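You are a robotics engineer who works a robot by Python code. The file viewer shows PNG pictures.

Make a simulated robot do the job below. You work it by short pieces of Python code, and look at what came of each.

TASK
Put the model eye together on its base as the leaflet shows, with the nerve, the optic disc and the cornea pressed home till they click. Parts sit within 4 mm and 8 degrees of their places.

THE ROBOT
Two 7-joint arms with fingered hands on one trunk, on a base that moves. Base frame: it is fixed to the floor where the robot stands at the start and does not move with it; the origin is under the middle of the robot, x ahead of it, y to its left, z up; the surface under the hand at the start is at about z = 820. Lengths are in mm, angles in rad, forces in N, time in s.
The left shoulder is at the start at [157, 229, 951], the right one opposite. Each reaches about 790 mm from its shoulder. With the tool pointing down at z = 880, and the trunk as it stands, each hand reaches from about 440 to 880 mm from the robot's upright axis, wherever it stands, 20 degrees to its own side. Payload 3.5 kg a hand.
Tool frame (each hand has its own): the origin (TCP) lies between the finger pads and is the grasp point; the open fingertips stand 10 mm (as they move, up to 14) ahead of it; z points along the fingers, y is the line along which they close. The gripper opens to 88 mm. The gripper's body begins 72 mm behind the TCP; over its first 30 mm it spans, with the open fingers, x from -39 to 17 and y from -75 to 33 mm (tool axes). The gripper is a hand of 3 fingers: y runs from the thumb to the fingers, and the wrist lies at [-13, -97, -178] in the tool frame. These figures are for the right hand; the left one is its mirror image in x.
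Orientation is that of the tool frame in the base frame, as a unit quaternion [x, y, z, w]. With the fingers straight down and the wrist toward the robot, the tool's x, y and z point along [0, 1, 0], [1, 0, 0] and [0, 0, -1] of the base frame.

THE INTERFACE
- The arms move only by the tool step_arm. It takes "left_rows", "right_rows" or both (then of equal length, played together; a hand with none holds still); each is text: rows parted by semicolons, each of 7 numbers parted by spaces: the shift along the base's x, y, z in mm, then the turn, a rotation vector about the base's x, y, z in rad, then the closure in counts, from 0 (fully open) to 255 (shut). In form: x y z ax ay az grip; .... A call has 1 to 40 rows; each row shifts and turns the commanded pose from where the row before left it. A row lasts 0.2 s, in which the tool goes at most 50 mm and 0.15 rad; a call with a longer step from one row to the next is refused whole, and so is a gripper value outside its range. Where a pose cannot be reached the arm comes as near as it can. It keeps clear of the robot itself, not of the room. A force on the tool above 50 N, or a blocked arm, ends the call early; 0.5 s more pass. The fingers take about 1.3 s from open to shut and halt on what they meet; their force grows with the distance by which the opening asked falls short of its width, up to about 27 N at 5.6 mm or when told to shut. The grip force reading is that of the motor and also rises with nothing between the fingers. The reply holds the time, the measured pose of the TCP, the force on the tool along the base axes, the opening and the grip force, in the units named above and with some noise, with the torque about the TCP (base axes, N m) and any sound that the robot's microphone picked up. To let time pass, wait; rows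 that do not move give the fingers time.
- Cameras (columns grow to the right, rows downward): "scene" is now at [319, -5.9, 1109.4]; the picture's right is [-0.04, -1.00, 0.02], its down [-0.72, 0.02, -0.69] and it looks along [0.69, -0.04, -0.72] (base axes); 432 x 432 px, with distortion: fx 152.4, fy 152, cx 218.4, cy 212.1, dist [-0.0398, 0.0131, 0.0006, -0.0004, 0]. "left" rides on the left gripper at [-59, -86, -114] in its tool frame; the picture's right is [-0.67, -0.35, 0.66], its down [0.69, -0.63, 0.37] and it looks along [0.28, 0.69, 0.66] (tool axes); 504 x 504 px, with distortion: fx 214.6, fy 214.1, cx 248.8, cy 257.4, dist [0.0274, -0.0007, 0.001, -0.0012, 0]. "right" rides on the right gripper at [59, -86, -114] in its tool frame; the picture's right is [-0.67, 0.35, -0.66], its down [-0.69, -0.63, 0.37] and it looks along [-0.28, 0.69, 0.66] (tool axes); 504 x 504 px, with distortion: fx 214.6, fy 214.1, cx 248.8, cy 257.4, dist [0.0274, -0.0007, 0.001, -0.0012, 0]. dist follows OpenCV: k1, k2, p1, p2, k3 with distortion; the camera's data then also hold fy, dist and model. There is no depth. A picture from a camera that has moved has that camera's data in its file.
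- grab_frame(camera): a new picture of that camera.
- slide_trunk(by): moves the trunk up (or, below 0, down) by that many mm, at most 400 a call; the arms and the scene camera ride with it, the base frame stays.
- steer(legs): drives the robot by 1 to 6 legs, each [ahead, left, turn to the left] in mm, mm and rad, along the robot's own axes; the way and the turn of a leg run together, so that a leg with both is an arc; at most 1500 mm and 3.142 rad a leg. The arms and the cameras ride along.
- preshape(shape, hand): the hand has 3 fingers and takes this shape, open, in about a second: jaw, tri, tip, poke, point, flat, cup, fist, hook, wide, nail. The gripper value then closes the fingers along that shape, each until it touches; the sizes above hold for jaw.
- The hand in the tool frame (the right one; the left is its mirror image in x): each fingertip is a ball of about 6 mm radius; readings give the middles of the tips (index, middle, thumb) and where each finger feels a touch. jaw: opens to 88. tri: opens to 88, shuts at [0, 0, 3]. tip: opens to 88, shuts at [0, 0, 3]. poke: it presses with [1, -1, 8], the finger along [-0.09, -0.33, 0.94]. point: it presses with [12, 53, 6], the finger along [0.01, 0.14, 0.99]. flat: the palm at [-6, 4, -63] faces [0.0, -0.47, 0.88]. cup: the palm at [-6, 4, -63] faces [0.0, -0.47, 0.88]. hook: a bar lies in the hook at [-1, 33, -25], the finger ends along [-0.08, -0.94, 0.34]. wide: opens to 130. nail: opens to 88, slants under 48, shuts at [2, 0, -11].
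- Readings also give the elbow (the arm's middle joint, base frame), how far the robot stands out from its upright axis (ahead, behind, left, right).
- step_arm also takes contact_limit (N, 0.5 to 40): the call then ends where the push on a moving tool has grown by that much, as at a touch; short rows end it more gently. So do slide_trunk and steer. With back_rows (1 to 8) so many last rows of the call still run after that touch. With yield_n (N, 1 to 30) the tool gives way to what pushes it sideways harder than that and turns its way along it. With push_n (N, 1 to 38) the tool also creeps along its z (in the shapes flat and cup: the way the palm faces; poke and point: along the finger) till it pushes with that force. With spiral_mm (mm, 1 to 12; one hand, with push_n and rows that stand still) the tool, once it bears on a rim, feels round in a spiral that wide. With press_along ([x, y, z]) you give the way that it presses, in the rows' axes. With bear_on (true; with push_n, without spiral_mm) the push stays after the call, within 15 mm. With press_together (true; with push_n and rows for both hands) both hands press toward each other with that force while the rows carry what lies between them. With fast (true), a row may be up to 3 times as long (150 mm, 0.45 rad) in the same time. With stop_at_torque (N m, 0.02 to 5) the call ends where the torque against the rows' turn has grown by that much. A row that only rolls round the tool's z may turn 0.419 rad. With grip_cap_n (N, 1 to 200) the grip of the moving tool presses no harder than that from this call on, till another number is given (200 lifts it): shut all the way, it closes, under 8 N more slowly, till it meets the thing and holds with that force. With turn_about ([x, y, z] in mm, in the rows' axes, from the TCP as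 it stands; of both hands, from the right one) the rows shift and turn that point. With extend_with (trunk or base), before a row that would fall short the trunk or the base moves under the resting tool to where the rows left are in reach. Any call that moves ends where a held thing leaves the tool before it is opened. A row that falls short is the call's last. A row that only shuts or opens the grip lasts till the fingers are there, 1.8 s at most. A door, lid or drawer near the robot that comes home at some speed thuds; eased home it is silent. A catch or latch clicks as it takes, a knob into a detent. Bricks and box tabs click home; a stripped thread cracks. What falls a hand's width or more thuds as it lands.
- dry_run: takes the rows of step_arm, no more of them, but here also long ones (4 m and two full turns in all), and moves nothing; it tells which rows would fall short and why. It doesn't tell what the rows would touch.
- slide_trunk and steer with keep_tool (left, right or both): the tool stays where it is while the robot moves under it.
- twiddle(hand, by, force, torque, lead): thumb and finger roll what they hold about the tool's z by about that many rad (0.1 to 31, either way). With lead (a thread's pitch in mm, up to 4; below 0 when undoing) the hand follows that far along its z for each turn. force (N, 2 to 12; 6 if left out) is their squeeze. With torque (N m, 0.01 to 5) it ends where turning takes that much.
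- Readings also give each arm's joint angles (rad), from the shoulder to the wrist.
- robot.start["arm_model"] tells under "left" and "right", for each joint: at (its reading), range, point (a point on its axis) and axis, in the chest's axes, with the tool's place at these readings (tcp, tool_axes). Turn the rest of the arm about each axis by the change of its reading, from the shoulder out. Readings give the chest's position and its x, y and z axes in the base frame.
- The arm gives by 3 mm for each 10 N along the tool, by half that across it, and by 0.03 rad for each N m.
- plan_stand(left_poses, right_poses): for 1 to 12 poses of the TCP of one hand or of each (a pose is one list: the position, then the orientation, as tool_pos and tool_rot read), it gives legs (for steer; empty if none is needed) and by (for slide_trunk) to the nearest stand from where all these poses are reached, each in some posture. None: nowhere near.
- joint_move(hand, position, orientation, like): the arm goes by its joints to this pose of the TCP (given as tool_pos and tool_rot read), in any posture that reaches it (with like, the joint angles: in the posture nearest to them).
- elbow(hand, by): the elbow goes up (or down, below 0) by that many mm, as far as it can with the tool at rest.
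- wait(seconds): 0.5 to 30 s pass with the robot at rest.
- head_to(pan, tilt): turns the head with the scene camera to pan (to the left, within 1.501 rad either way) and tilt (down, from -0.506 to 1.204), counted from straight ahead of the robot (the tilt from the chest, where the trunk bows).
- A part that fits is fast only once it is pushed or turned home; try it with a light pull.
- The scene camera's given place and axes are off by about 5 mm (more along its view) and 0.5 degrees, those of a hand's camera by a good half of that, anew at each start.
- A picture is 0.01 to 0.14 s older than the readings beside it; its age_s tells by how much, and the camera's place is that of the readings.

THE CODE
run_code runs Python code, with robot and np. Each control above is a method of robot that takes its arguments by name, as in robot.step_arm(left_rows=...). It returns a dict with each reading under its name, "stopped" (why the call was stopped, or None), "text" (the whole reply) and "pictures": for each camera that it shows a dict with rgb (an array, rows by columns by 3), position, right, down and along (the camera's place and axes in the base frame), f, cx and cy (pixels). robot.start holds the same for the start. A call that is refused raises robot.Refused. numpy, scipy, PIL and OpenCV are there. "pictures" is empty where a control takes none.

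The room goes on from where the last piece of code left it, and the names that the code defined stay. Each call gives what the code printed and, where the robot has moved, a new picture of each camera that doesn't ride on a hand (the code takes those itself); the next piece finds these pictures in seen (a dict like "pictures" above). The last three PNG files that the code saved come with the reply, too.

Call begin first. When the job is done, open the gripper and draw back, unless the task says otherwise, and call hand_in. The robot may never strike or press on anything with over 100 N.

Request:
begin()

```text
The code runs in /workdir/runs/start0.
time: 0.0
left_tool_pos: [467.2, -2.2, 1089.5]
left_tool_rot: [0.708, 0.706, -0.001, -0.001]
left_contact_force: [0.0, 0.8, 0.7]
left_torque: [0.0, -0.01, -0.02]
left_opening: 87.7
left_finger_force: 0.0
left_shape: jaw
left_fingertips: [[-4.9, 49.6, 2.4], [9.5, 49.8, 3.3], [0.3, -50.4, 1.3]]
left_joint angles: [2.918, 0.881, -1.428, 1.667, 2.569, -2.094, 2.121]
left_elbow: [329.7, 287.6, 1189.7]
right_tool_pos: [386.0, -406.2, 1087.3]
right_tool_rot: [0.707, 0.707, 0.0, -0.001]
right_contact_force: [0.0, 0.1, 0.2]
right_torque: [0.0, 0.03, 0.01]
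right_opening: 87.4
right_finger_force: 0.1
right_shape: jaw
right_fingertips: [[4.8, 49.2, 2.1], [-9.1, 50.7, 2.5], [0.6, -50.0, 0.8]]
right_joint angles: [1.489, 2.541, -0.415, 1.82, 2.868, -1.775, 0.756]
right_elbow: [54.1, -454.6, 1103.2]
trunk travel left (down, up): [-40.0, 415.0]
robot x, y, heading: [1.1, 0.4, -0.001]
stands out: [531.0, 248.0, 343.0, 528.0]
chest position: [104.9, -0.2, 934.2]
chest axes: [[0.8993, 0.0005, -0.4374], [0.0, 1.0, 0.0012], [0.4374, -0.0011, 0.8993]]
head pan, tilt: [-0.047, 0.358]
at 0 s; pictures: scene
```

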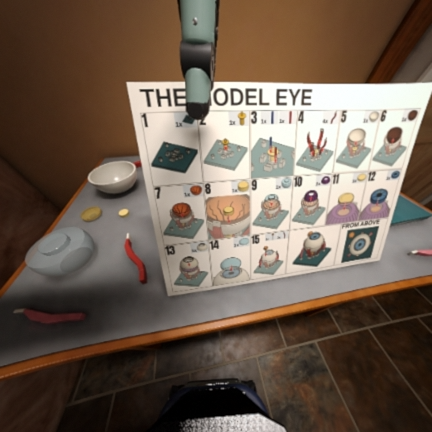

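```python
from PIL import Image
import cv2, os
print(robot.start.keys())
print({k:v for k,v in robot.start.items() if k not in ('pictures','text')})
def save(p,name,s=2):
    im=Image.fromarray(p['rgb']) if isinstance(p,dict) else Image.fromarray(p)
    im=im.resize((im.width*s,im.height*s),Image.LANCZOS); im.save(name)
for c in ['scene','left','right']:
    r=robot.grab_frame(camera=c)
    p=r['pictures'][c]
    print({k:v for k,v in p.items() if k!='rgb'})
    save(p,c+'.png',3 if c=='scene' else 2)
```

```text
dict_keys(['stopped', 'text', 'time', 'left_tool_pos', 'left_tool_rot', 'left_contact_force', 'left_torque', 'left_opening', 'left_finger_force', 'left_shape', 'left_fingertips', 'left_joint angles', 'left_elbow', 'right_tool_pos', 'right_tool_rot', 'right_contact_force', 'right_torque', 'right_opening', 'right_finger_force', 'right_shape', 'right_fingertips', 'right_joint angles', 'right_elbow', 'trunk travel left (down, up)', 'robot x, y, heading', 'stands out', 'chest position', 'chest axes', 'head pan, tilt', 'pictures', 'arm_model'])
{'stopped': None, 'time': 0.0, 'left_tool_pos': [467.2, -2.2, 1089.5], 'left_tool_rot': [0.708, 0.706, -0.001, -0.001], 'left_contact_force': [0.0, 0.8, 0.7], 'left_torque': [0.0, -0.01, -0.02], 'left_opening': 87.7, 'left_finger_force': 0.0, 'left_shape': 'jaw', 'left_fingertips': [[-4.9, 49.6, 2.4], [9.5, 49.8, 3.3], [0.3, -50.4, 1.3]], 'left_joint angles': [2.918, 0.881, -1.428, 1.667, 2.569, -2.094, 2.121], 'left_elbow': [329.7, 287.6, 1189.7], 'right_tool_pos': [386.0, -406.2, 1087.3], 'right_tool_rot': [0.707, 0.707, 0.0, -0.001], 'right_contact_force': [0.0, 0.1, 0.2], 'right_torque': [0.0, 0.03, 0.01], 'right_opening': 87.4, 'right_finger_force': 0.1, 'right_shape': 'jaw', 'right_fingertips': [[4.8, 49.2, 2.1], [-9.1,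 50.7, 2.5], [0.6, -50.0, 0.8]], 'right_joint angles': [1.489, 2.541, -0.415, 1.82, 2.868, -1.775, 0.756], 'right_elbow': [54.1, -454.6, 1103.2], 'trunk travel left (down, up)': [-40.0, 415.0], 'robot x, y, heading': [1.1, 0.4, -0.001], 'stands out': [531.0, 248.0, 343.0, 528.0], 'chest position': [104.9, -0.2, 934.2], 'chest axes': [[0.8993, 0.0005, -0.4374], [0.0, 1.0, 0.0012], [0.4374, -0.0011, 0.8993]], 'head pan, tilt': [-0.047, 0.358], 'arm_model': {'left': {'at': [2.91871, 0.88209, -1.42698, 1.66679, 2.56843, -2.09422, 2.12058], 'range': [[-1.15192, 2.96706], [-0.40143, 2.56563], [-2.56563, 2.56563], [0.03491, 2.51327], [-2.86234, 2.86234], [-2.86234, 2.86234], [-3.00197, 3.00197]], 'point': [[36.1, 174.2, -0.2], [40.3, 230.0, 37.3], [56.7, 255.7, 122.3], [94.2, 288.3, 329.2], [95.9, 204.4, 375.6], [88.4, 14.2, 414.9], [137.4, 14.1, 390.1]], 'axis': [[0.0007, -0.9557, -0.2945], [-0.9761, -0.0645, 0.2073], [-0.181, -0.2855, -0.9411], [0.9833, -0.0732, -0.1669], [0.0384, 0.9786, -0.2024], [-0.7798, 0.4522, -0.433], [-0.8919, 0.0012, 0.4523]], 'slides': [False, False, False, False, False, False, False], 'tcp': [253.6, 1.2, 297.9], 'tool_axes': [[0.0006, 1.0, -0.0015], [0.898, 0.0002, 0.4401], [0.4401, -0.0016, -0.898]]}, 'right': {'at': [1.48946, 2.5419, -0.41556, 1.82073, 2.86723, -1.77448, 0.75538], 'range': [[-1.15192, 2.96706], [-0.40143, 2.56563], [-2.56563, 2.56563], [0.03491, 2.51327], [-2.86234, 2.86234], [-2.86234, 2.86234], [-3.00197, 3.00197]], 'point': [[35.9, -171.9, 0.2], [55.6, -233.8, 17.8], [-0.5, -300.0, 42.9], [-120.3, -453.8, 128.2], [-86.7, -455.5, 218.0], [15.8, -416.0, 378.3], [64.9, -416.1, 353.5]], 'axis': [[-0.0017, -0.955, 0.2966], [-0.0777, -0.2956, -0.9522], [-0.6213, -0.7326, 0.2781], [-0.682, 0.6803, 0.2685], [0.5275, 0.2033, 0.8249], [0.7135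, -0.6306, 0.3055], [0.8925, -0.0018, -0.451]], 'slides': [False, False, False, False, False, False, False], 'tcp': [181.3, -403.7, 261.5], 'tool_axes': [[0.001, 1.0, -0.0019], [0.8973, -0.0001, 0.4414], [0.4414, -0.0022, -0.8973]]}}}
{'position': array([ 319. ,   -5.9, 1109.4]), 'right': array([-0.0424, -0.9989,  0.0194]), 'down': array([-0.7243,  0.0174, -0.6892]), 'along': array([ 0.6882, -0.0433, -0.7243]), 'f': 152.4, 'cx': 218.4, 'cy': 212.1, 'fy': 152.0, 'dist': array([-0.0398,  0.0131,  0.0006, -0.0004,  0.    ]), 'model': 'radial', 'age_s': 0.045}
{'position': array([ 383.1,  -60.5, 1203.6]), 'right': array([-0.3498, -0.6693, -0.6555]), 'down': array([-0.6297,  0.6861, -0.3645]), 'along': array([ 0.6937,  0.2852, -0.6614]), 'f': 214.6, 'cx': 248.8, 'cy': 257.4, 'fy': 214.1, 'dist': array([ 0.0274, -0.0007,  0.001 , -0.0012,  0.    ]), 'model': 'radial', 'age_s': 0.05}
{'position': array([ 301.1, -349.3, 1200.3]), 'right': array([ 0.3477, -0.6704,  0.6555]), 'down': array([-0.6297, -0.685 , -0.3666]), 'along': array([ 0.6948, -0.2853, -0.6603]), 'f': 214.6, 'cx': 248.8, 'cy': 257.4, 'fy': 214.1, 'dist': array([ 0.0274, -0.0007,  0.001 , -0.0012,  0.    ]), 'model': 'radial', 'age_s': 0.032}
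at 0 s; pictures: scene.png, left.png, right.png
```

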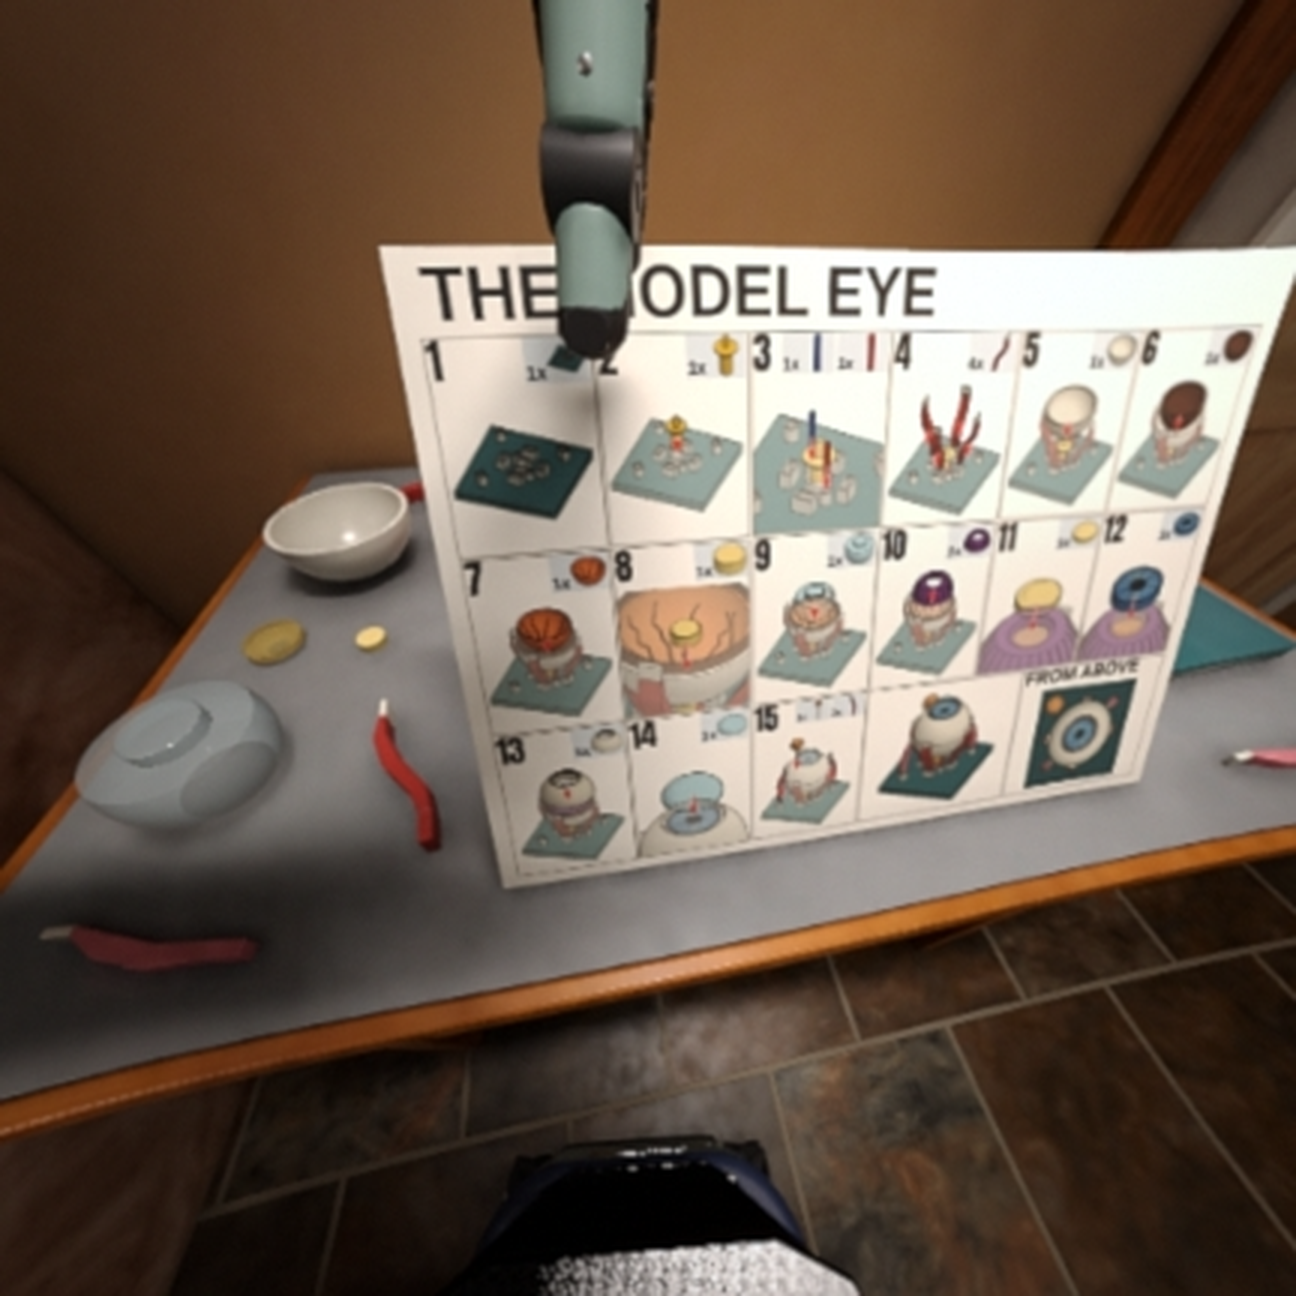

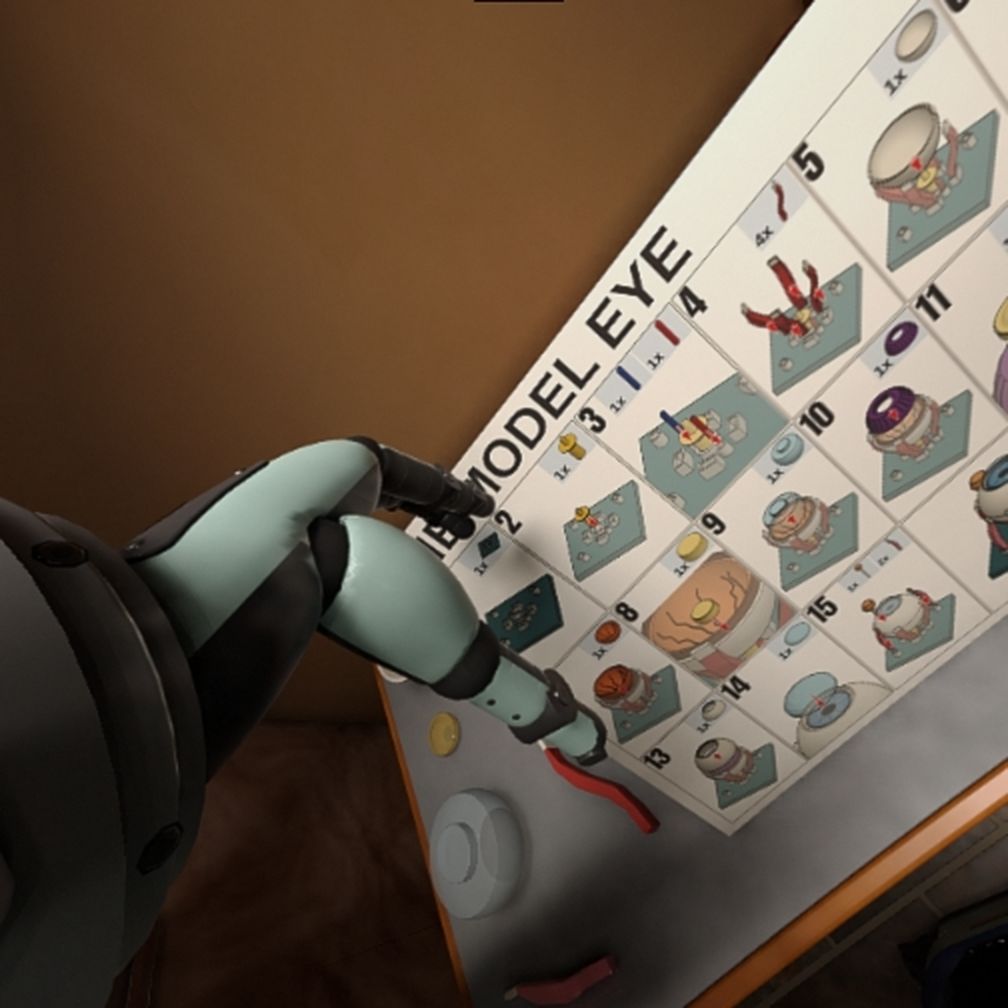

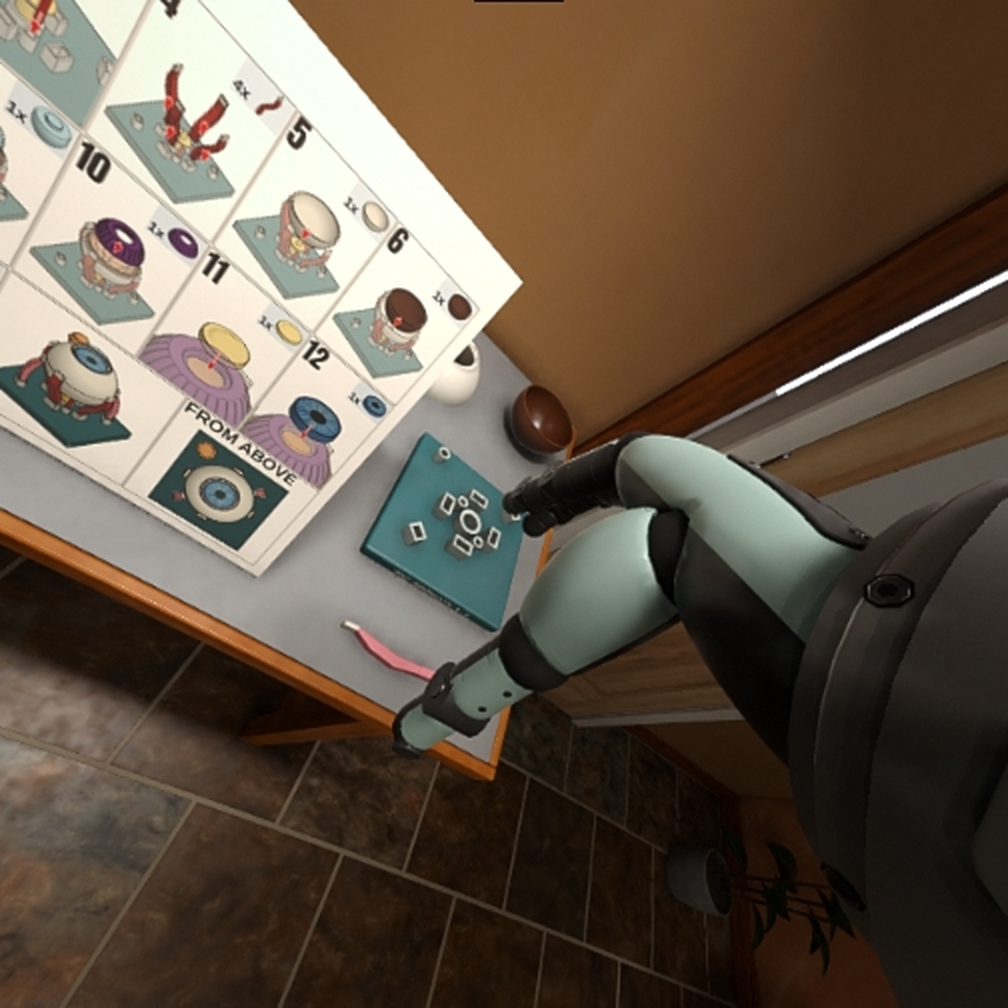

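```python
from scipy.spatial.transform import Rotation as Rot
from PIL import ImageDraw
np.set_printoptions(precision=3,suppress=True,linewidth=160)
def Kof(p): return np.array([[p['f'],0,p['cx']],[0,p['fy'],p['cy']],[0,0,1.]])
def Rof(p): return np.array([p['right'],p['down'],p['along']])
def ray(p,uv):
    uv=np.array(uv,float).reshape(-1,1,2)
    n=cv2.undistortPointsIter(uv,Kof(p),np.array(p['dist']),None,None,(3,50,1e-9)).reshape(-1,2)
    d=np.c_[n,np.ones(len(n))]@Rof(p)
    d/=np.linalg.norm(d,axis=1)[:,None]
    return d if len(d)>1 else d[0]
def hit(p,uv,z):
    d=ray(p,uv); o=np.array(p['position'])
    if d.ndim==1: return o+d*(z-o[2])/d[2]
    return o+d*((z-o[2])/d[:,2])[:,None]
def proj(p,X):
    X=np.array(X,float); one=X.ndim==1; X=X.reshape(-1,3)
    c=(X-p['position'])@Rof(p).T
    x=c[:,0]/c[:,2]; y=c[:,1]/c[:,2]; k1,k2,p1,p2,k3=p['dist']; r2=x*x+y*y
    f=1+k1*r2+k2*r2*r2
    xd=x*f+2*p1*x*y+p2*(r2+2*x*x); yd=y*f+p1*(r2+2*y*y)+2*p2*x*y
    uv=np.c_[p['f']*xd+p['cx'],p['fy']*yd+p['cy']]
    uv[c[:,2]<=1]=-1e4
    return uv[0] if one else uv
def tri(obs):
    A=np.zeros((3,3));b=np.zeros(3)
    for p,uv in obs:
        d=ray(p,uv);M=np.eye(3)-np.outer(d,d);A+=M;b+=M@p['position']
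    X=np.linalg.solve(A,b)
    return X,[np.round(proj(p,X)-uv,1) for p,uv in obs]
PICS={}
def grab(c,name=None):
    r=robot.grab_frame(camera=c); p=r['pictures'][c]
    p['st']={k:v for k,v in r.items() if k not in('pictures','text')}
    p['cam']=c
    if name: PICS[name]=p
    return p
def brief(r,h=None):
    for hh in ([h] if h else ['left','right']):
        print(hh,'pos',r[hh+'_tool_pos'],'rot',r[hh+'_tool_rot'],'F',r[hh+'_contact_force'],'open',r[hh+'_opening'],'gf',r[hh+'_finger_force'])
    print('t',r['time'],'stopped',r['stopped'], {k:v for k,v in r.items() if 'sound' in k or 'hear' in k})
r=robot.slide_trunk(by=300)
print(r['text'])
for c in ['scene','left','right']:
    save(grab(c,'a_'+c),c+'.png',3 if c=='scene' else 2)
```

```text
time: 4.2
left_tool_pos: [468.6, -1.5, 1387.2]
left_tool_rot: [0.707, 0.708, -0.001, -0.003]
left_contact_force: [0.5, -0.4, -0.9]
left_torque: [0.03, -0.01, -0.01]
left_opening: 87.7
left_finger_force: 0.0
left_shape: jaw
left_fingertips: [[-4.9, 49.6, 2.4], [9.5, 49.8, 3.3], [0.3, -50.4, 1.3]]
left_joint angles: [2.372, 0.73, -1.56, 1.421, 2.311, -1.735, 1.714]
left_elbow: [245.2, 262.3, 1512.1]
right_tool_pos: [386.5, -406.4, 1384.5]
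right_tool_rot: [0.707, 0.707, 0.001, -0.001]
right_contact_force: [0.1, -0.3, 0.4]
right_torque: [-0.01, -0.02, -0.01]
right_opening: 87.5
right_finger_force: 0.1
right_shape: jaw
right_fingertips: [[4.8, 49.2, 2.1], [-9.1, 50.7, 2.5], [0.6, -50.0, 0.8]]
right_joint angles: [0.335, 2.281, 0.103, 1.676, 2.601, -1.457, 0.679]
right_elbow: [20.9, -464.8, 1465.8]
trunk travel left (down, up): [-340.0, 115.0]
robot x, y, heading: [1.1, 0.4, -0.001]
stands out: [533.0, 230.0, 329.0, 540.0]
chest position: [-15.6, -1.9, 1262.5]
chest axes: [[0.9992, 0.0001, -0.0397], [0.0, 1.0, 0.0014], [0.0397, -0.0014, 0.9992]]
head pan, tilt: [-0.047, 0.358]
at 4 s; pictures: scene, scene.png, left.png, right.png
```

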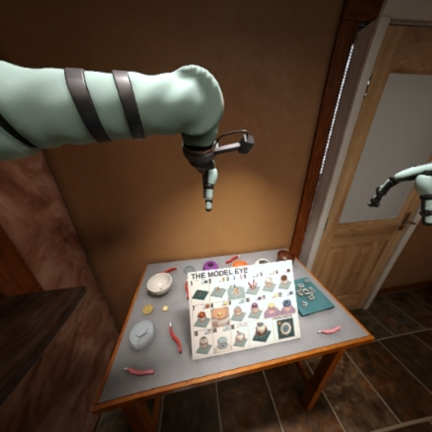

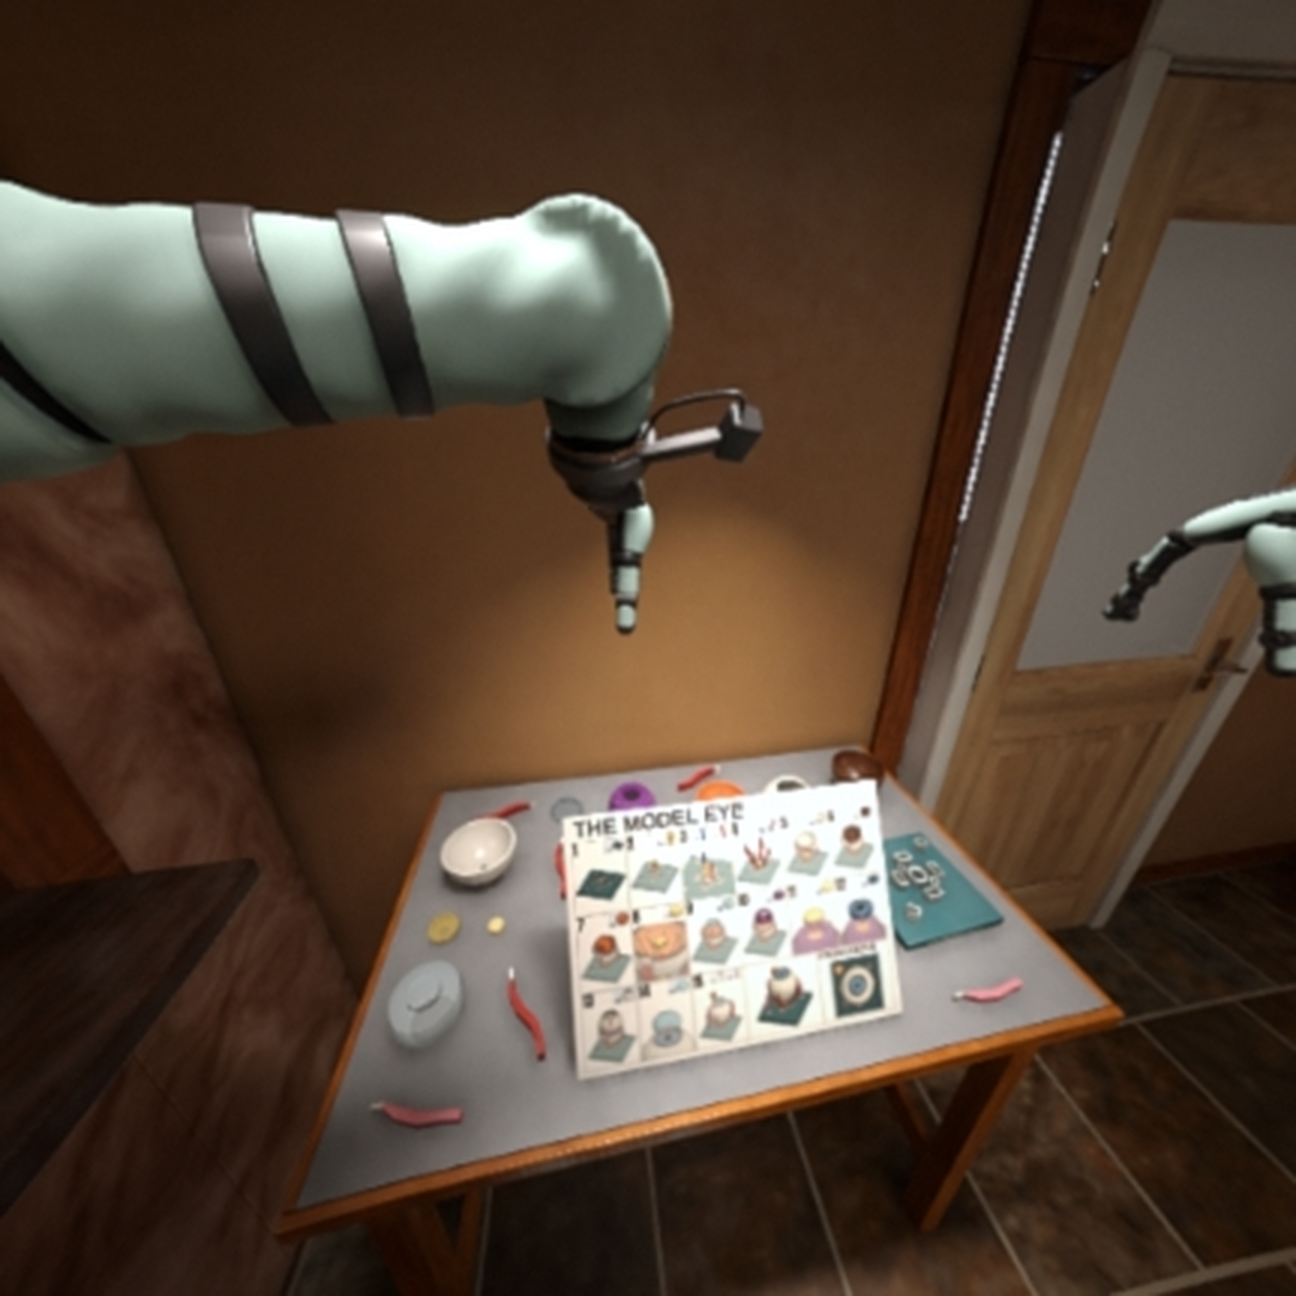

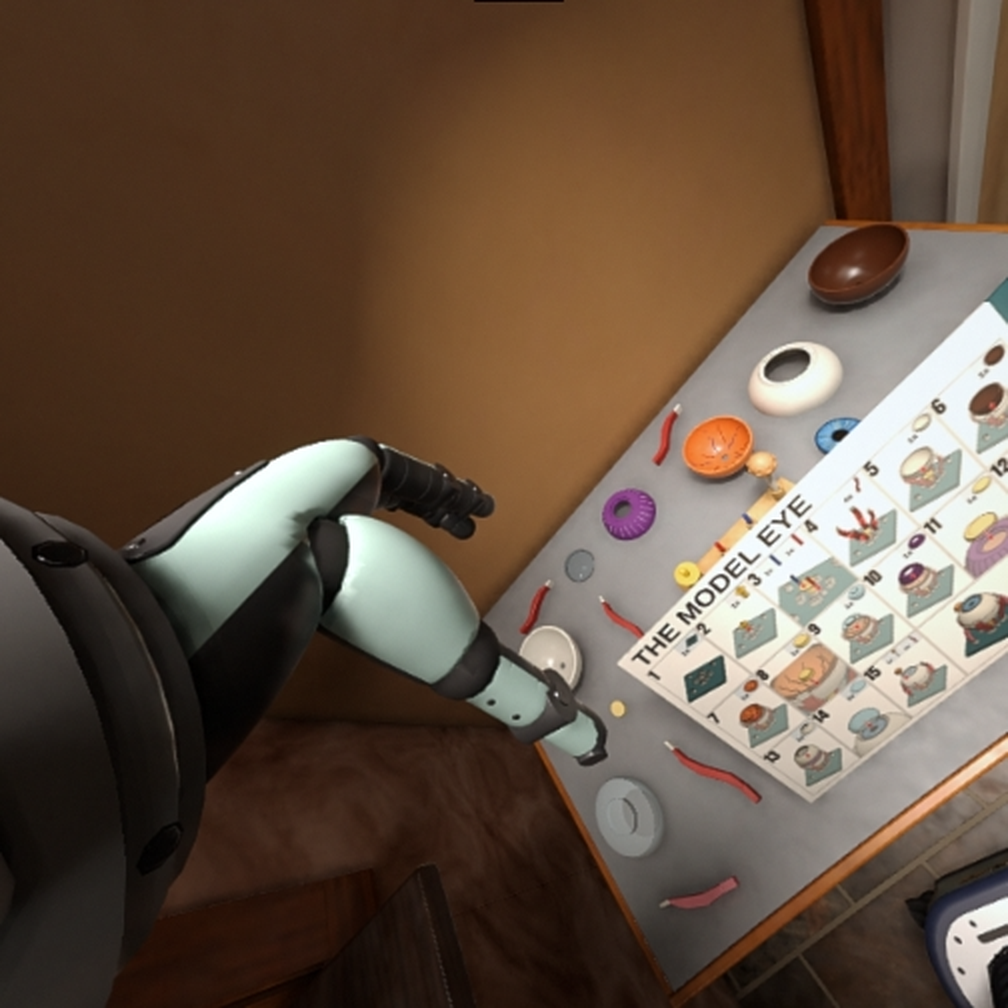

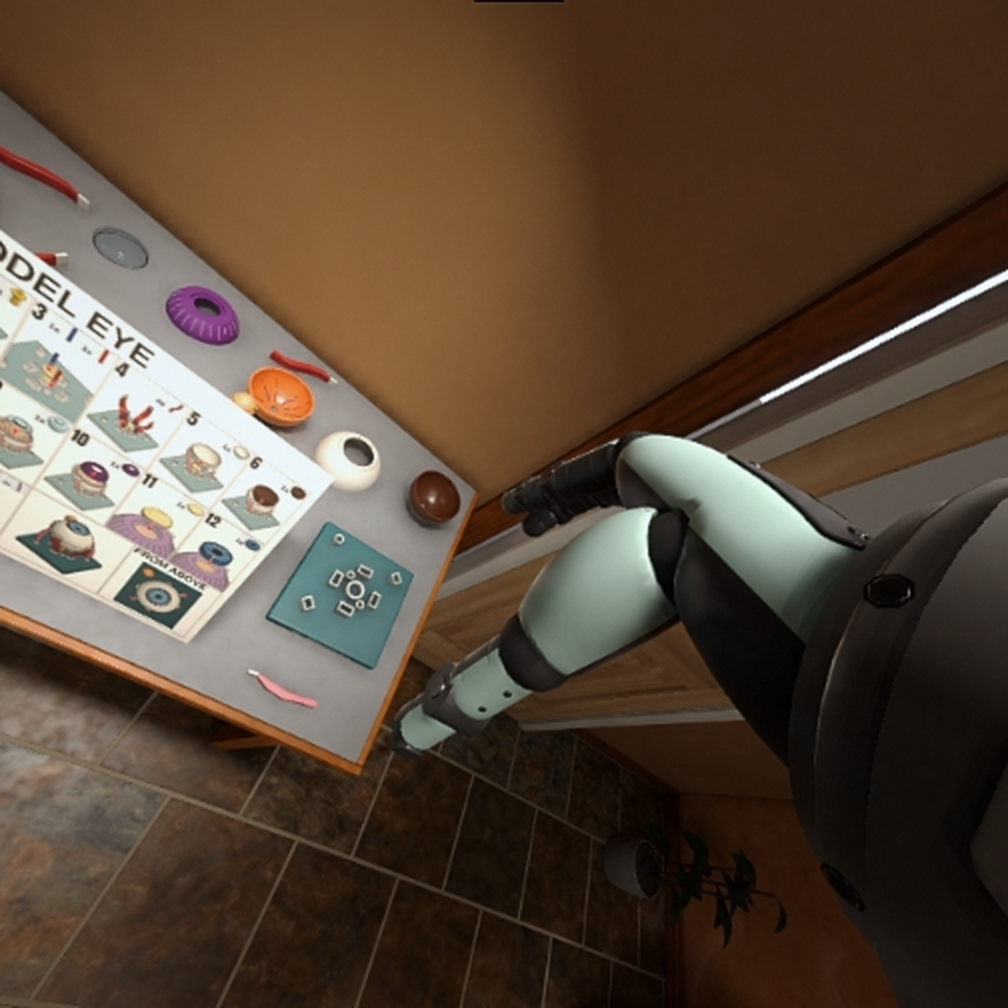

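```python
def rect(p,o,ex,ey,W,H,res,interp=cv2.INTER_CUBIC):
    # o top-left corner, ex along columns, ey along rows, sizes mm, res px/mm
    u=(np.arange(int(W*res))+.5)/res; v=(np.arange(int(H*res))+.5)/res
    U,V=np.meshgrid(u,v)
    X=np.array(o,float)+U[...,None]*np.array(ex,float)+V[...,None]*np.array(ey,float)
    uv=proj(p,X.reshape(-1,3)).reshape(U.shape+(2,)).astype(np.float32)
    return cv2.remap(p['rgb'],uv[...,0],uv[...,1],interp,borderValue=(0,0,0))
def top(p,x0,x1,y0,y1,z,res,grid=50,name=None,gain=1.0):
    # up = +x, left = +y
    im=rect(p,[x1,y1,z],[0,-1,0],[-1,0,0],y1-y0,x1-x0,res)
    if gain!=1: im=np.clip(im*gain,0,255).astype(np.uint8)
    im=np.ascontiguousarray(im)
    if grid:
        ov=im.copy()
        for x in np.arange(np.ceil(x0/grid)*grid,x1,grid):
            v=int(round((x1-x)*res-.5)); cv2.line(ov,(0,v),(im.shape[1],v),(0,255,0),1)
        for y in np.arange(np.ceil(y0/grid)*grid,y1,grid):
            u=int(round((y1-y)*res-.5)); cv2.line(ov,(u,0),(u,im.shape[0]),(0,255,0),1)
        im=cv2.addWeighted(im,.75,ov,.25,0)
        for x in np.arange(np.ceil(x0/grid)*grid,x1,grid):
            v=int((x1-x)*res); cv2.putText(im,'%d'%x,(2,v-2),0,.4,(255,255,0),1)
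        for y in np.arange(np.ceil(y0/grid)*grid,y1,grid):
            u=int((y1-y)*res); cv2.putText(im,'%d'%y,(u+2,12),0,.4,(255,255,0),1)
    if name: Image.fromarray(im).save(name)
    return im
L,Rr,S=PICS['a_left'],PICS['a_right'],PICS['a_scene']
S0=robot.start['pictures']['scene']
def h2(u,v,s=2): return np.array([(u+.5)/s-.5,(v+.5)/s-.5])
print('TL',tri([(L,h2(617,662)),(S,h2(562,817,3)),(S0,h2(380,246,3))]))
print('BL',tri([(L,h2(811,801)),(S,h2(579,1078,3)),(S0,h2(504,887,3))]))
print('TR',tri([(Rr,h2(335,479)),(S,h2(877,780,3))]))
print('BR',tri([(Rr,h2(189,642)),(S,h2(902,1013,3)),(S0,h2(1143,781,3))]))
print('table FR',tri([(Rr,h2(360,768)),(S,h2(1121,1012,3))]))
print('table FL',tri([(L,h2(675,998)),(S,h2(280,1220,3))]))
print('table BR',tri([(L,h2(820,223)),(Rr,h2(477,491))]))
top(L,250,1050,-650,400,820,1.1,name='t1.png');top(Rr,250,1050,-650,400,820,1.1,name='t2.png');
```

```text
TL (array([ 545.946,   86.877, 1087.428]), [array([-1.2,  1.3]), array([ 0.6, -0.1]), array([1.6, 0.9])])
BL (array([397.597,  69.938, 822.478]), [array([-0.9,  1.1]), array([0.2, 0.2]), array([ 1.5, -0.8])])
TR (array([ 592.732, -335.294, 1085.31 ]), [array([ 0.2, -0.5]), array([0.2, 0.3])])
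BR (array([ 444.872, -351.971,  824.001]), [array([-1.2,  0.1]), array([ 0.9, -0.4]), array([-1.8, -0.2])])
table FR (array([ 437.79 , -648.785,  811.682]), [array([-0.1,  0.8]), array([-0.7, -0.5])])
table FL (array([312.01 , 350.363, 804.533]), [array([-1.9,  0.6]), array([1.6, 0.6])])
table BR (array([1036.242, -567.09 ,  809.759]), [array([0.4, 0.7]), array([ 0.5, -0.3])])
at 4 s; pictures: t1.png, t2.png
```

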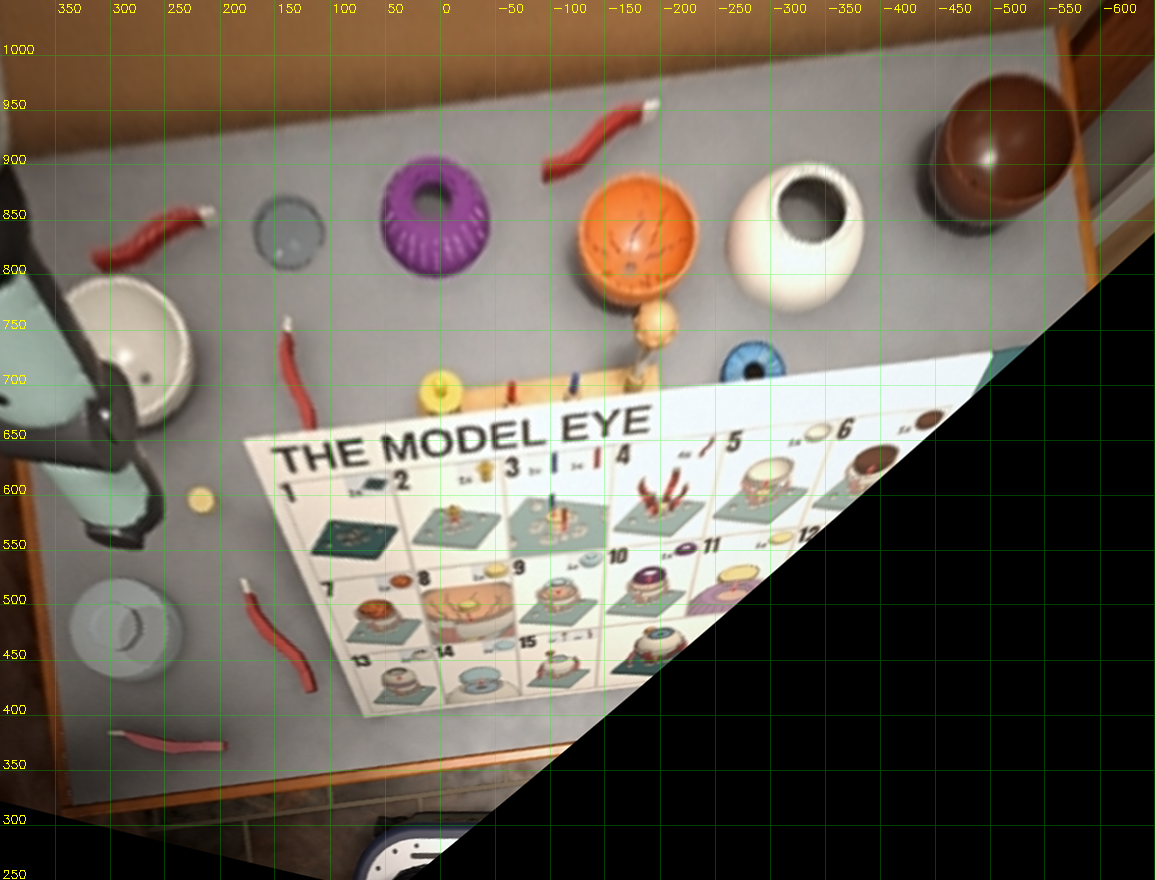

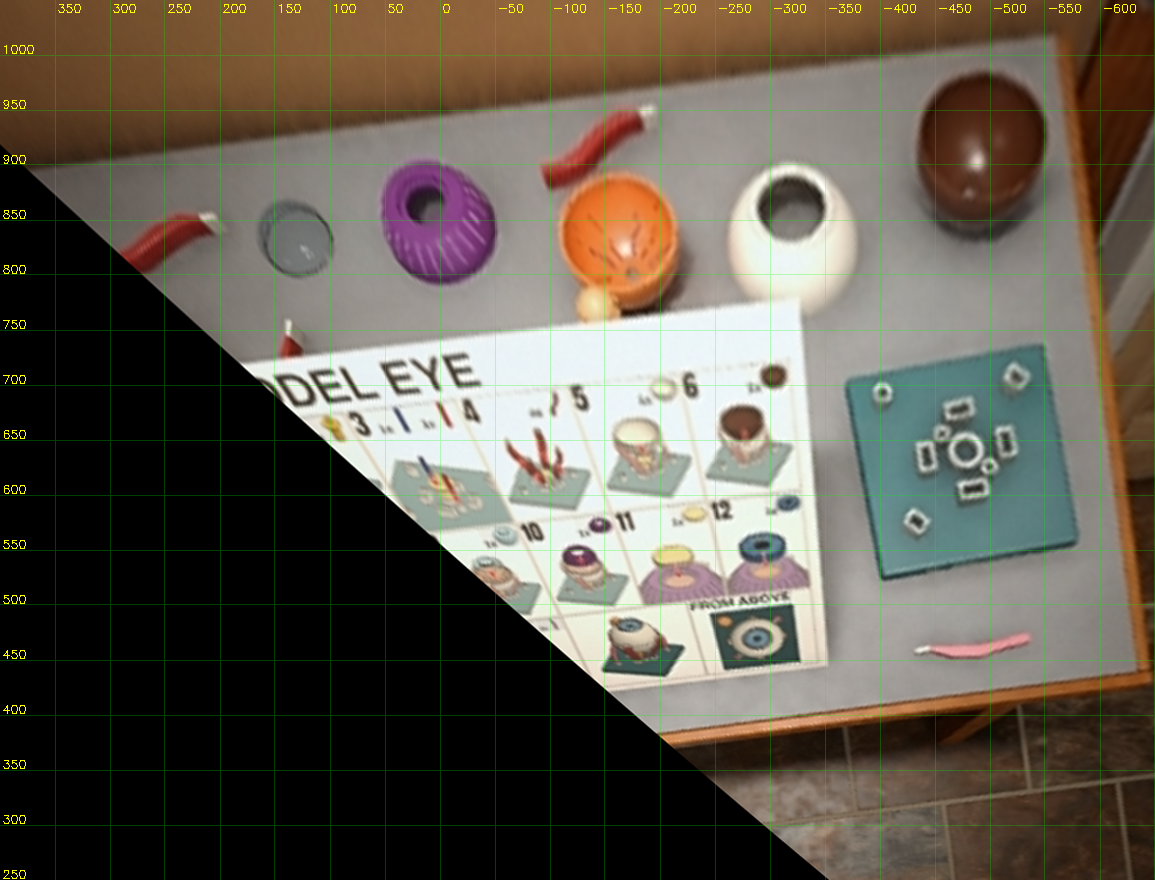

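```python
ST={}
def upd(r):
    ST.update({k:v for k,v in r.items() if k!='pictures'}); return r
def state():
    r=robot.grab_frame(camera='scene'); upd(r); return r
def pose(h): return np.array(ST[h+'_tool_pos'],float), Rot.from_quat(ST[h+'_tool_rot'])
GR={'left':0,'right':0}
def mkrows(h,p0,R0,p1,R1,step=35,astep=0.12,grip=None,n=None):
    d=np.array(p1,float)-p0; rv=(R1*R0.inv()).as_rotvec()
    if n is None: n=max(1,int(np.ceil(max(np.linalg.norm(d)/step,np.linalg.norm(rv)/astep))))
    g=GR[h] if grip is None else grip
    return [list(d/n)+list(rv/n)+[g]]*n
def fmt(rows): return '; '.join(' '.join(['%.3f'%v for v in r[:3]]+['%.5f'%v for v in r[3:6]]+['%d'%r[6]]) for r in rows)
def dry(h,wps,start=None):
    p,R=start or pose(h); rows=[]
    for p1,R1 in wps:
        rows+=mkrows(h,p,R,p1,R1,step=60,astep=.25); p,R=np.array(p1,float),R1
    r=robot.dry_run(**{h+'_rows':fmt(rows[:40])})
    return r
def Rzy(z,y):
    z=np.array(z,float);z/=np.linalg.norm(z);y=np.array(y,float);y=y-z*(y@z);y/=np.linalg.norm(y)
    return Rot.from_matrix(np.c_[np.cross(y,z),y,z])
def Rdown(yawdeg,tilt=0):
    # tool y heading yaw; tilt>0: fingers lean toward the heading (wrist lower/back)
    a=np.radians(yawdeg);t=np.radians(tilt);hd=np.array([np.cos(a),np.sin(a),0])
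    return Rzy(hd*np.sin(t)+np.array([0,0,-np.cos(t)]),hd*np.cos(t)+np.array([0,0,np.sin(t)]))
state()
TLc=np.array([545.9,86.9,1087]);BLc=np.array([397.6,69.9,823]);TRc=np.array([592.7,-335.3,1086]);BRc=np.array([444.9,-352,823])
lex=(TRc-TLc+BRc-BLc);LW=np.linalg.norm(lex)/2;lex/=np.linalg.norm(lex)
ley=(BLc-TLc+BRc-TRc);LH=np.linalg.norm(ley)/2;ley/=np.linalg.norm(ley)
ln=np.cross(lex,ley);print(LW,LH,lex,ley,ln,lex@ley)
Rl=Rzy(ln,-ley)
tgt=TLc+lex*LW/2+ley*100-ln*80
print(tgt)
r=dry('right',[(tgt,Rl)]);print(r)
```

```text
424.66475601349356 302.7126938203947 [ 0.111 -0.994 -0.001] [-0.489 -0.056 -0.87 ] [ 0.865  0.097 -0.492] 0.0021589805597099576
[ 451.314 -137.453 1039.082]
Traceback (most recent call last):
  File "code4", line 36, in <module>
    r=dry('right',[(tgt,Rl)]);print(r)
  File "code4", line 16, in dry
    p,R=start or pose(h); rows=[]
                 ~~~~^^^
  File "code4", line 7, in pose
    def pose(h): return np.array(ST[h+'_tool_pos'],float), Rot.from_quat(ST[h+'_tool_rot'])
                                 ~~^^^^^^^^^^^^^^^
KeyError: 'right_tool_pos'
at 4 s; pictures: none, as the robot has not moved
```

```python
print(robot.grab_frame(camera='scene').keys())
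def state():
    return upd(robot.wait(seconds=0.5))
r=state(); print(r.keys())
r=dry('right',[(tgt,Rl)]);print(r)
print(robot.plan_stand(right_poses=[list(tgt)+list(Rl.as_quat())]))
print([m for m in dir(robot) if not m.startswith('_')])
```

```text
dict_keys(['stopped', 'text', 'taken', 'pictures'])
dict_keys(['stopped', 'text', 'time', 'left_tool_pos', 'left_tool_rot', 'left_contact_force', 'left_mean force', 'left_torque', 'left_opening', 'left_finger_force', 'left_shape', 'left_fingertips', 'left_joint angles', 'left_elbow', 'right_tool_pos', 'right_tool_rot', 'right_contact_force', 'right_mean force', 'right_torque', 'right_opening', 'right_finger_force', 'right_shape', 'right_fingertips', 'right_joint angles', 'right_elbow', 'trunk travel left (down, up)', 'robot x, y, heading', 'stands out', 'chest position', 'chest axes', 'head pan, tilt', 'pictures'])
{'stopped': None, 'text': 'right hand would fall short: row 7, 8 (row 7: joint 1, 2 at its end (1 is at the shoulder); short by 57.0 mm and 0.14 rad; another posture of the arm reaches the last pose; with extend_with the robot looks for a place from which the rows are in reach)\nright fingertips at the last pose, as now bent (base frame): [[476.0, -129.0, 1083.0], [479.0, -142.0, 1083.0], [427.0, -139.0, 997.0]]', 'right hand would fall short': 'row 7, 8 (row 7: joint 1, 2 at its end (1 is at the shoulder); short by 57.0 mm and 0.14 rad; another posture of the arm reaches the last pose; with extend_with the robot looks for a place from which the rows are in reach)', 'right fingertips at the last pose, as now bent (base frame)': [[476.0, -129.0, 1083.0], [479.0, -142.0, 1083.0], [427.0, -139.0, 997.0]], 'pictures': {}}
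{'stopped': None, 'text': 'legs: []\nby: 0.0', 'legs': [], 'by': 0.0, 'pictures': {}}
['Refused', 'start']
at 5 s; pictures: scene
```

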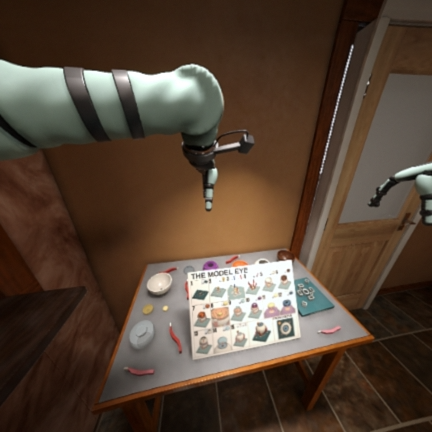

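```python
AM=robot.start['arm_model']
def rod(a,t):
    K=np.array([[0,-a[2],a[1]],[a[2],0,-a[0]],[-a[1],a[0],0]]);return np.eye(3)+np.sin(t)*K+(1-np.cos(t))*K@K
for h in AM:
    m=AM[h]; m['ax']=np.array(m['axis'])/np.linalg.norm(m['axis'],axis=1)[:,None]; m['pt']=np.array(m['point']); m['rg']=np.array(m['range'])
    m['R0']=Rot.from_matrix(np.array(m['tool_axes']).T).as_matrix()
def chest(): return np.array(ST['chest position']), np.array(ST['chest axes']).T
def fk(h,q,ch=None):
    m=AM[h]; cp,cR=ch or chest(); R=cR.copy(); t=cp.copy(); pts=[];axs=[]
    for i in range(7):
        pts.append(R@m['pt'][i]+t); axs.append(R@m['ax'][i])
        Ri=rod(m['ax'][i],q[i]-m['at'][i]); t=t+R@(m['pt'][i]-Ri@m['pt'][i]); R=R@Ri
    return R@np.array(m['tcp'])+t, R@m['R0'], np.array(pts), np.array(axs)
def ik(h,p,R,q0,ch=None,it=80,marg=0.05):
    m=AM[h]; q=np.array(q0,float); Rt=R.as_matrix(); lo=m['rg'][:,0]+marg; hi=m['rg'][:,1]-marg
    for k in range(it):
        pp,RR,pts,axs=fk(h,q,ch)
        e=np.r_[(p-pp)/300,Rot.from_matrix(Rt@RR.T).as_rotvec()]
        if np.linalg.norm(e)<1e-3: break
        J=np.r_[np.cross(axs,pp-pts).T/300,axs.T]
        free=np.ones(7)
        for _ in range(3):
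            Jf=J*free; dq=Jf.T@np.linalg.solve(Jf@Jf.T+0.003*np.eye(6),e)
            bl=((q<=lo+1e-6)&(dq<0))|((q>=hi-1e-6)&(dq>0))
            if not bl.any(): break
            free[bl]=0
        s=np.abs(dq).max()
        if s>.4: dq*=.4/s
        q=np.clip(q+dq,lo,hi)
    return q,np.linalg.norm(e),pts
for h in AM:
    p,R,pts,axs=fk(h,ST[h+'_joint angles']); print(p,ST[h+'_tool_pos'],Rot.from_matrix(R).as_quat(),ST[h+'_elbow']);print(pts)
    print((pts-p)@R)
rng=np.random.default_rng(0)
def iks(h,p,R,ch=None,n=30):
    out=[]
    rg=AM[h]['rg']
    for i in range(n):
        q0=rg[:,0]+(rg[:,1]-rg[:,0])*rng.uniform(.1,.9,7)
        q,e,pts=ik(h,np.array(p,float),R,q0,ch)
        if e<2e-3: out.append((min((q-rg[:,0]).min(),(rg[:,1]-q).min()),q,pts[3]))
    out.sort(key=lambda x:-x[0]); return out
for o in iks('right',tgt,Rl)[:10]: print(o)
```

```text
[ 463.443   -0.508 1390.85 ] [467.6, -2.3, 1387.6] [ 0.707  0.707  0.001 -0.001] [245.2, 262.3, 1512.1]
[[  19.863  172.904 1262.419]
 [  34.797  230.152 1294.624]
 [  94.298  248.59  1359.997]
 [ 241.198  264.108 1513.139]
 [ 293.374  190.213 1544.945]
 [ 366.739   11.812 1568.73 ]
 [ 399.795   11.891 1524.877]]
[[ 173.017 -443.485  129.194]
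 [ 230.342 -428.59    97.109]
 [ 248.943 -369.149   31.731]
 [ 264.845 -222.385 -121.492]
 [ 191.035 -170.224 -153.509]
 [  12.705  -96.851 -177.763]
 [  12.692  -63.76  -133.939]]
[ 382.345 -405.304 1388.563] [385.6, -406.3, 1386.1] [0.707 0.707 0.003 0.002] [20.9, -464.8, 1465.8]
[[  19.679 -173.197 1262.376]
 [  26.24  -240.172 1263.221]
 [  16.283 -309.289 1320.52 ]
 [  19.722 -465.876 1464.567]
 [ 104.124 -465.222 1510.075]
 [ 284.286 -418.293 1565.753]
 [ 317.672 -418.219 1522.039]]
[[ 232.076 -363.338  124.22 ]
 [ 165.099 -356.802  123.322]
 [  96.067 -366.428   65.865]
 [ -60.317 -362.149  -78.375]
 [ -59.633 -277.464 -123.347]
 [ -12.699  -96.941 -177.817]
 [ -12.7    -63.832 -133.894]]
(np.float64(0.35975920967317077), array([-0.176,  0.011, -0.297,  2.154, -0.387, -0.317,  0.471]), array([ -17.194, -235.288,  962.166]))
(np.float64(0.3543104933910568), array([-0.093,  0.241, -0.429,  2.159, -0.756, -0.511,  1.096]), array([   5.76 , -300.756,  966.319]))
(np.float64(0.334274548226412), array([ 0.269,  0.741, -0.886,  2.179, -0.708, -1.167,  1.853]), array([ 109.528, -422.462, 1036.647]))
(np.float64(0.33114866073161187), array([ 0.355,  0.801, -0.987,  2.182,  1.771,  1.278, -1.899]), array([ 130.064, -432.756, 1054.248]))
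(np.float64(0.32619440830167523), array([ 0.508,  0.877, -1.162,  2.187, -0.568, -1.452,  2.114]), array([ 162.788, -442.714, 1084.06 ]))
(np.float64(0.32409989961633023), array([ 1.161,  0.901, -1.901,  2.189,  1.64 ,  2.099, -1.781]), array([ 274.023, -411.818, 1199.888]))
(np.float64(0.14055268341579724), array([-0.24 , -0.261, -0.156,  2.149,  0.563, -0.319, -0.655]), array([ -27.371, -158.047,  975.066]))
(np.float64(0.13122895455689965), array([-0.241, -0.27 , -0.152,  2.149,  0.588, -0.325, -0.683]), array([ -27.383, -155.474,  975.818]))
(np.float64(0.11995105170888609), array([-0.243, -0.281, -0.146,  2.149,  0.622, -0.332, -0.72 ]), array([ -27.417, -152.379,  976.759]))
(np.float64(0.10172041667417275), array([-0.238, -0.253, -0.16 ,  2.149, -2.761,  0.315,  2.355]), array([ -27.342, -160.327,  974.417]))
at 5 s; pictures: none, as the robot has not moved
```

```python
def short(r): return {k:v for k,v in r.items() if 'short' in k}
def run_rows(h,rows,**kw):
    r=None
    for i in range(0,len(rows),40):
        r=upd(robot.step_arm(**{h+'_rows':fmt(rows[i:i+40])},**kw))
        if r['stopped']: print('STOPPED:',r['stopped']); break
    extra(r)
    return r
KNOWN=set(r.keys() if False else [])|set(state().keys())
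def extra(r):
    e={k:v for k,v in r.items() if k not in KNOWN and not k.endswith('torque')}
    if e: print('  >>',e)
def path(h,wps,step=35,astep=.12,check=True,**kw):
    p,R=pose(h); rows=[]
    wps=[(np.array(a,float),(b if b is not None else R)) for a,b in wps]
    if check:
        d=dry(h,wps); s=short(d)
        if s: raise RuntimeError('dry: '+str(s))
    for p1,R1 in wps:
        rows+=mkrows(h,p,R,p1,R1,step,astep); p,R=p1,R1
    return run_rows(h,rows,**kw)
def goto(h,p,R=None,**kw): return path(h,[(p,R)],**kw)
def jm(h,p,R,like=None):
    kw={} if like is None else {'like':[float(x) for x in like]}
    r=upd(robot.joint_move(hand=h,position=[float(x) for x in p],orientation=[float(x) for x in R.as_quat()],**kw)); extra(r)
    if r['stopped']: print('STOPPED',r['stopped'])
    return r
upd(robot.preshape(shape='fist',hand='right'))
p1=np.array([420,-380,1290.])
sol=iks('right',p1,Rl)
for o in sol[:8]: print(o)
```

```text
(np.float64(0.16409289951522776), array([-0.92 ,  1.558,  0.94 ,  2.349,  2.696,  0.53 , -1.307]), array([ -40.427, -535.489, 1305.075]))
(np.float64(0.11975699857666866), array([-0.064,  0.961,  0.604,  2.394,  0.991, -0.831,  0.683]), array([  21.836, -497.183, 1102.243]))
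(np.float64(0.1014945488662522), array([ 0.267,  0.542,  0.708,  2.412,  1.267, -1.33 ,  0.383]), array([ 113.718, -407.06 , 1026.495]))
(np.float64(0.10073532771883675), array([ 0.275,  0.532,  0.713,  2.413,  1.271, -1.344,  0.378]), array([ 116.178, -404.379, 1025.543]))
(np.float64(0.0996167494479212), array([ 0.3  ,  0.503,  0.725,  2.414,  1.285, -1.383,  0.365]), array([ 123.745, -396.577, 1023.261]))
(np.float64(0.09612889408046899), array([ 0.371,  0.422,  0.766,  2.417,  1.321, -1.496,  0.33 ]), array([ 145.356, -373.527, 1019.014]))
(np.float64(0.09507643678279454), array([ 0.391,  2.417, -0.778,  2.418,  1.996,  1.025, -0.456]), array([   0.68 , -455.87 , 1473.985]))
(np.float64(0.0925134045073035), array([ 0.443,  0.346,  0.81 ,  2.421, -2.745,  1.607,  2.486]), array([ 166.26 , -350.782, 1018.501]))
at 7 s; pictures: scene
```

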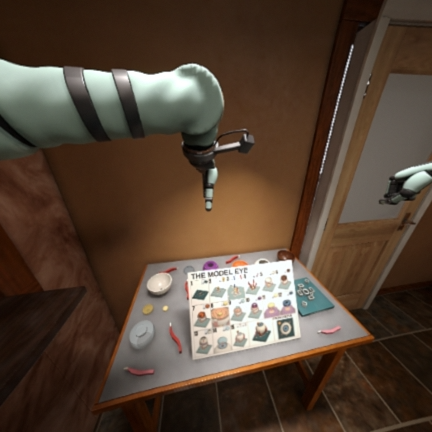

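```python
r=jm('right',[490,-380,1290],Rl,like=[0,0.8,0.2,2.2,0.3,-0.6,0.6]); brief(r,'right'); print(r['right_joint angles'],r['right_elbow'])
def lpose(u,v,d): # camera foot point at (u,v) on the leaflet; TCP d in front of it
    return TLc+lex*u+ley*v-ln*d-Rl.apply([59,-86,0])
for u,v in [(350,90),(210,90),(70,90),(70,250),(350,250)]:
    print(lpose(u,v,25), short(dry('right',[(lpose(350,60,90),Rl),(lpose(u,v,25),Rl)])))
```

```text
right pos [489.2, -380.5, 1291.4] rot [0.576, 0.644, 0.374, 0.338] F [0.4, 0.2, 0.5] open 80.8 gf 0.1
t 10.7 stopped None {}
[-0.204, 1.63, 0.302, 2.18, -0.026, -0.543, 1.925] [29.6, -541.8, 1287.4]
[ 567.695 -322.223 1095.453] {}
[ 552.183 -183.085 1095.618] {}
[ 536.672  -43.947 1095.783] {}
[458.42  -52.853 956.509] {}
[ 489.442 -331.129  956.179] {}
at 11 s; pictures: scene
```

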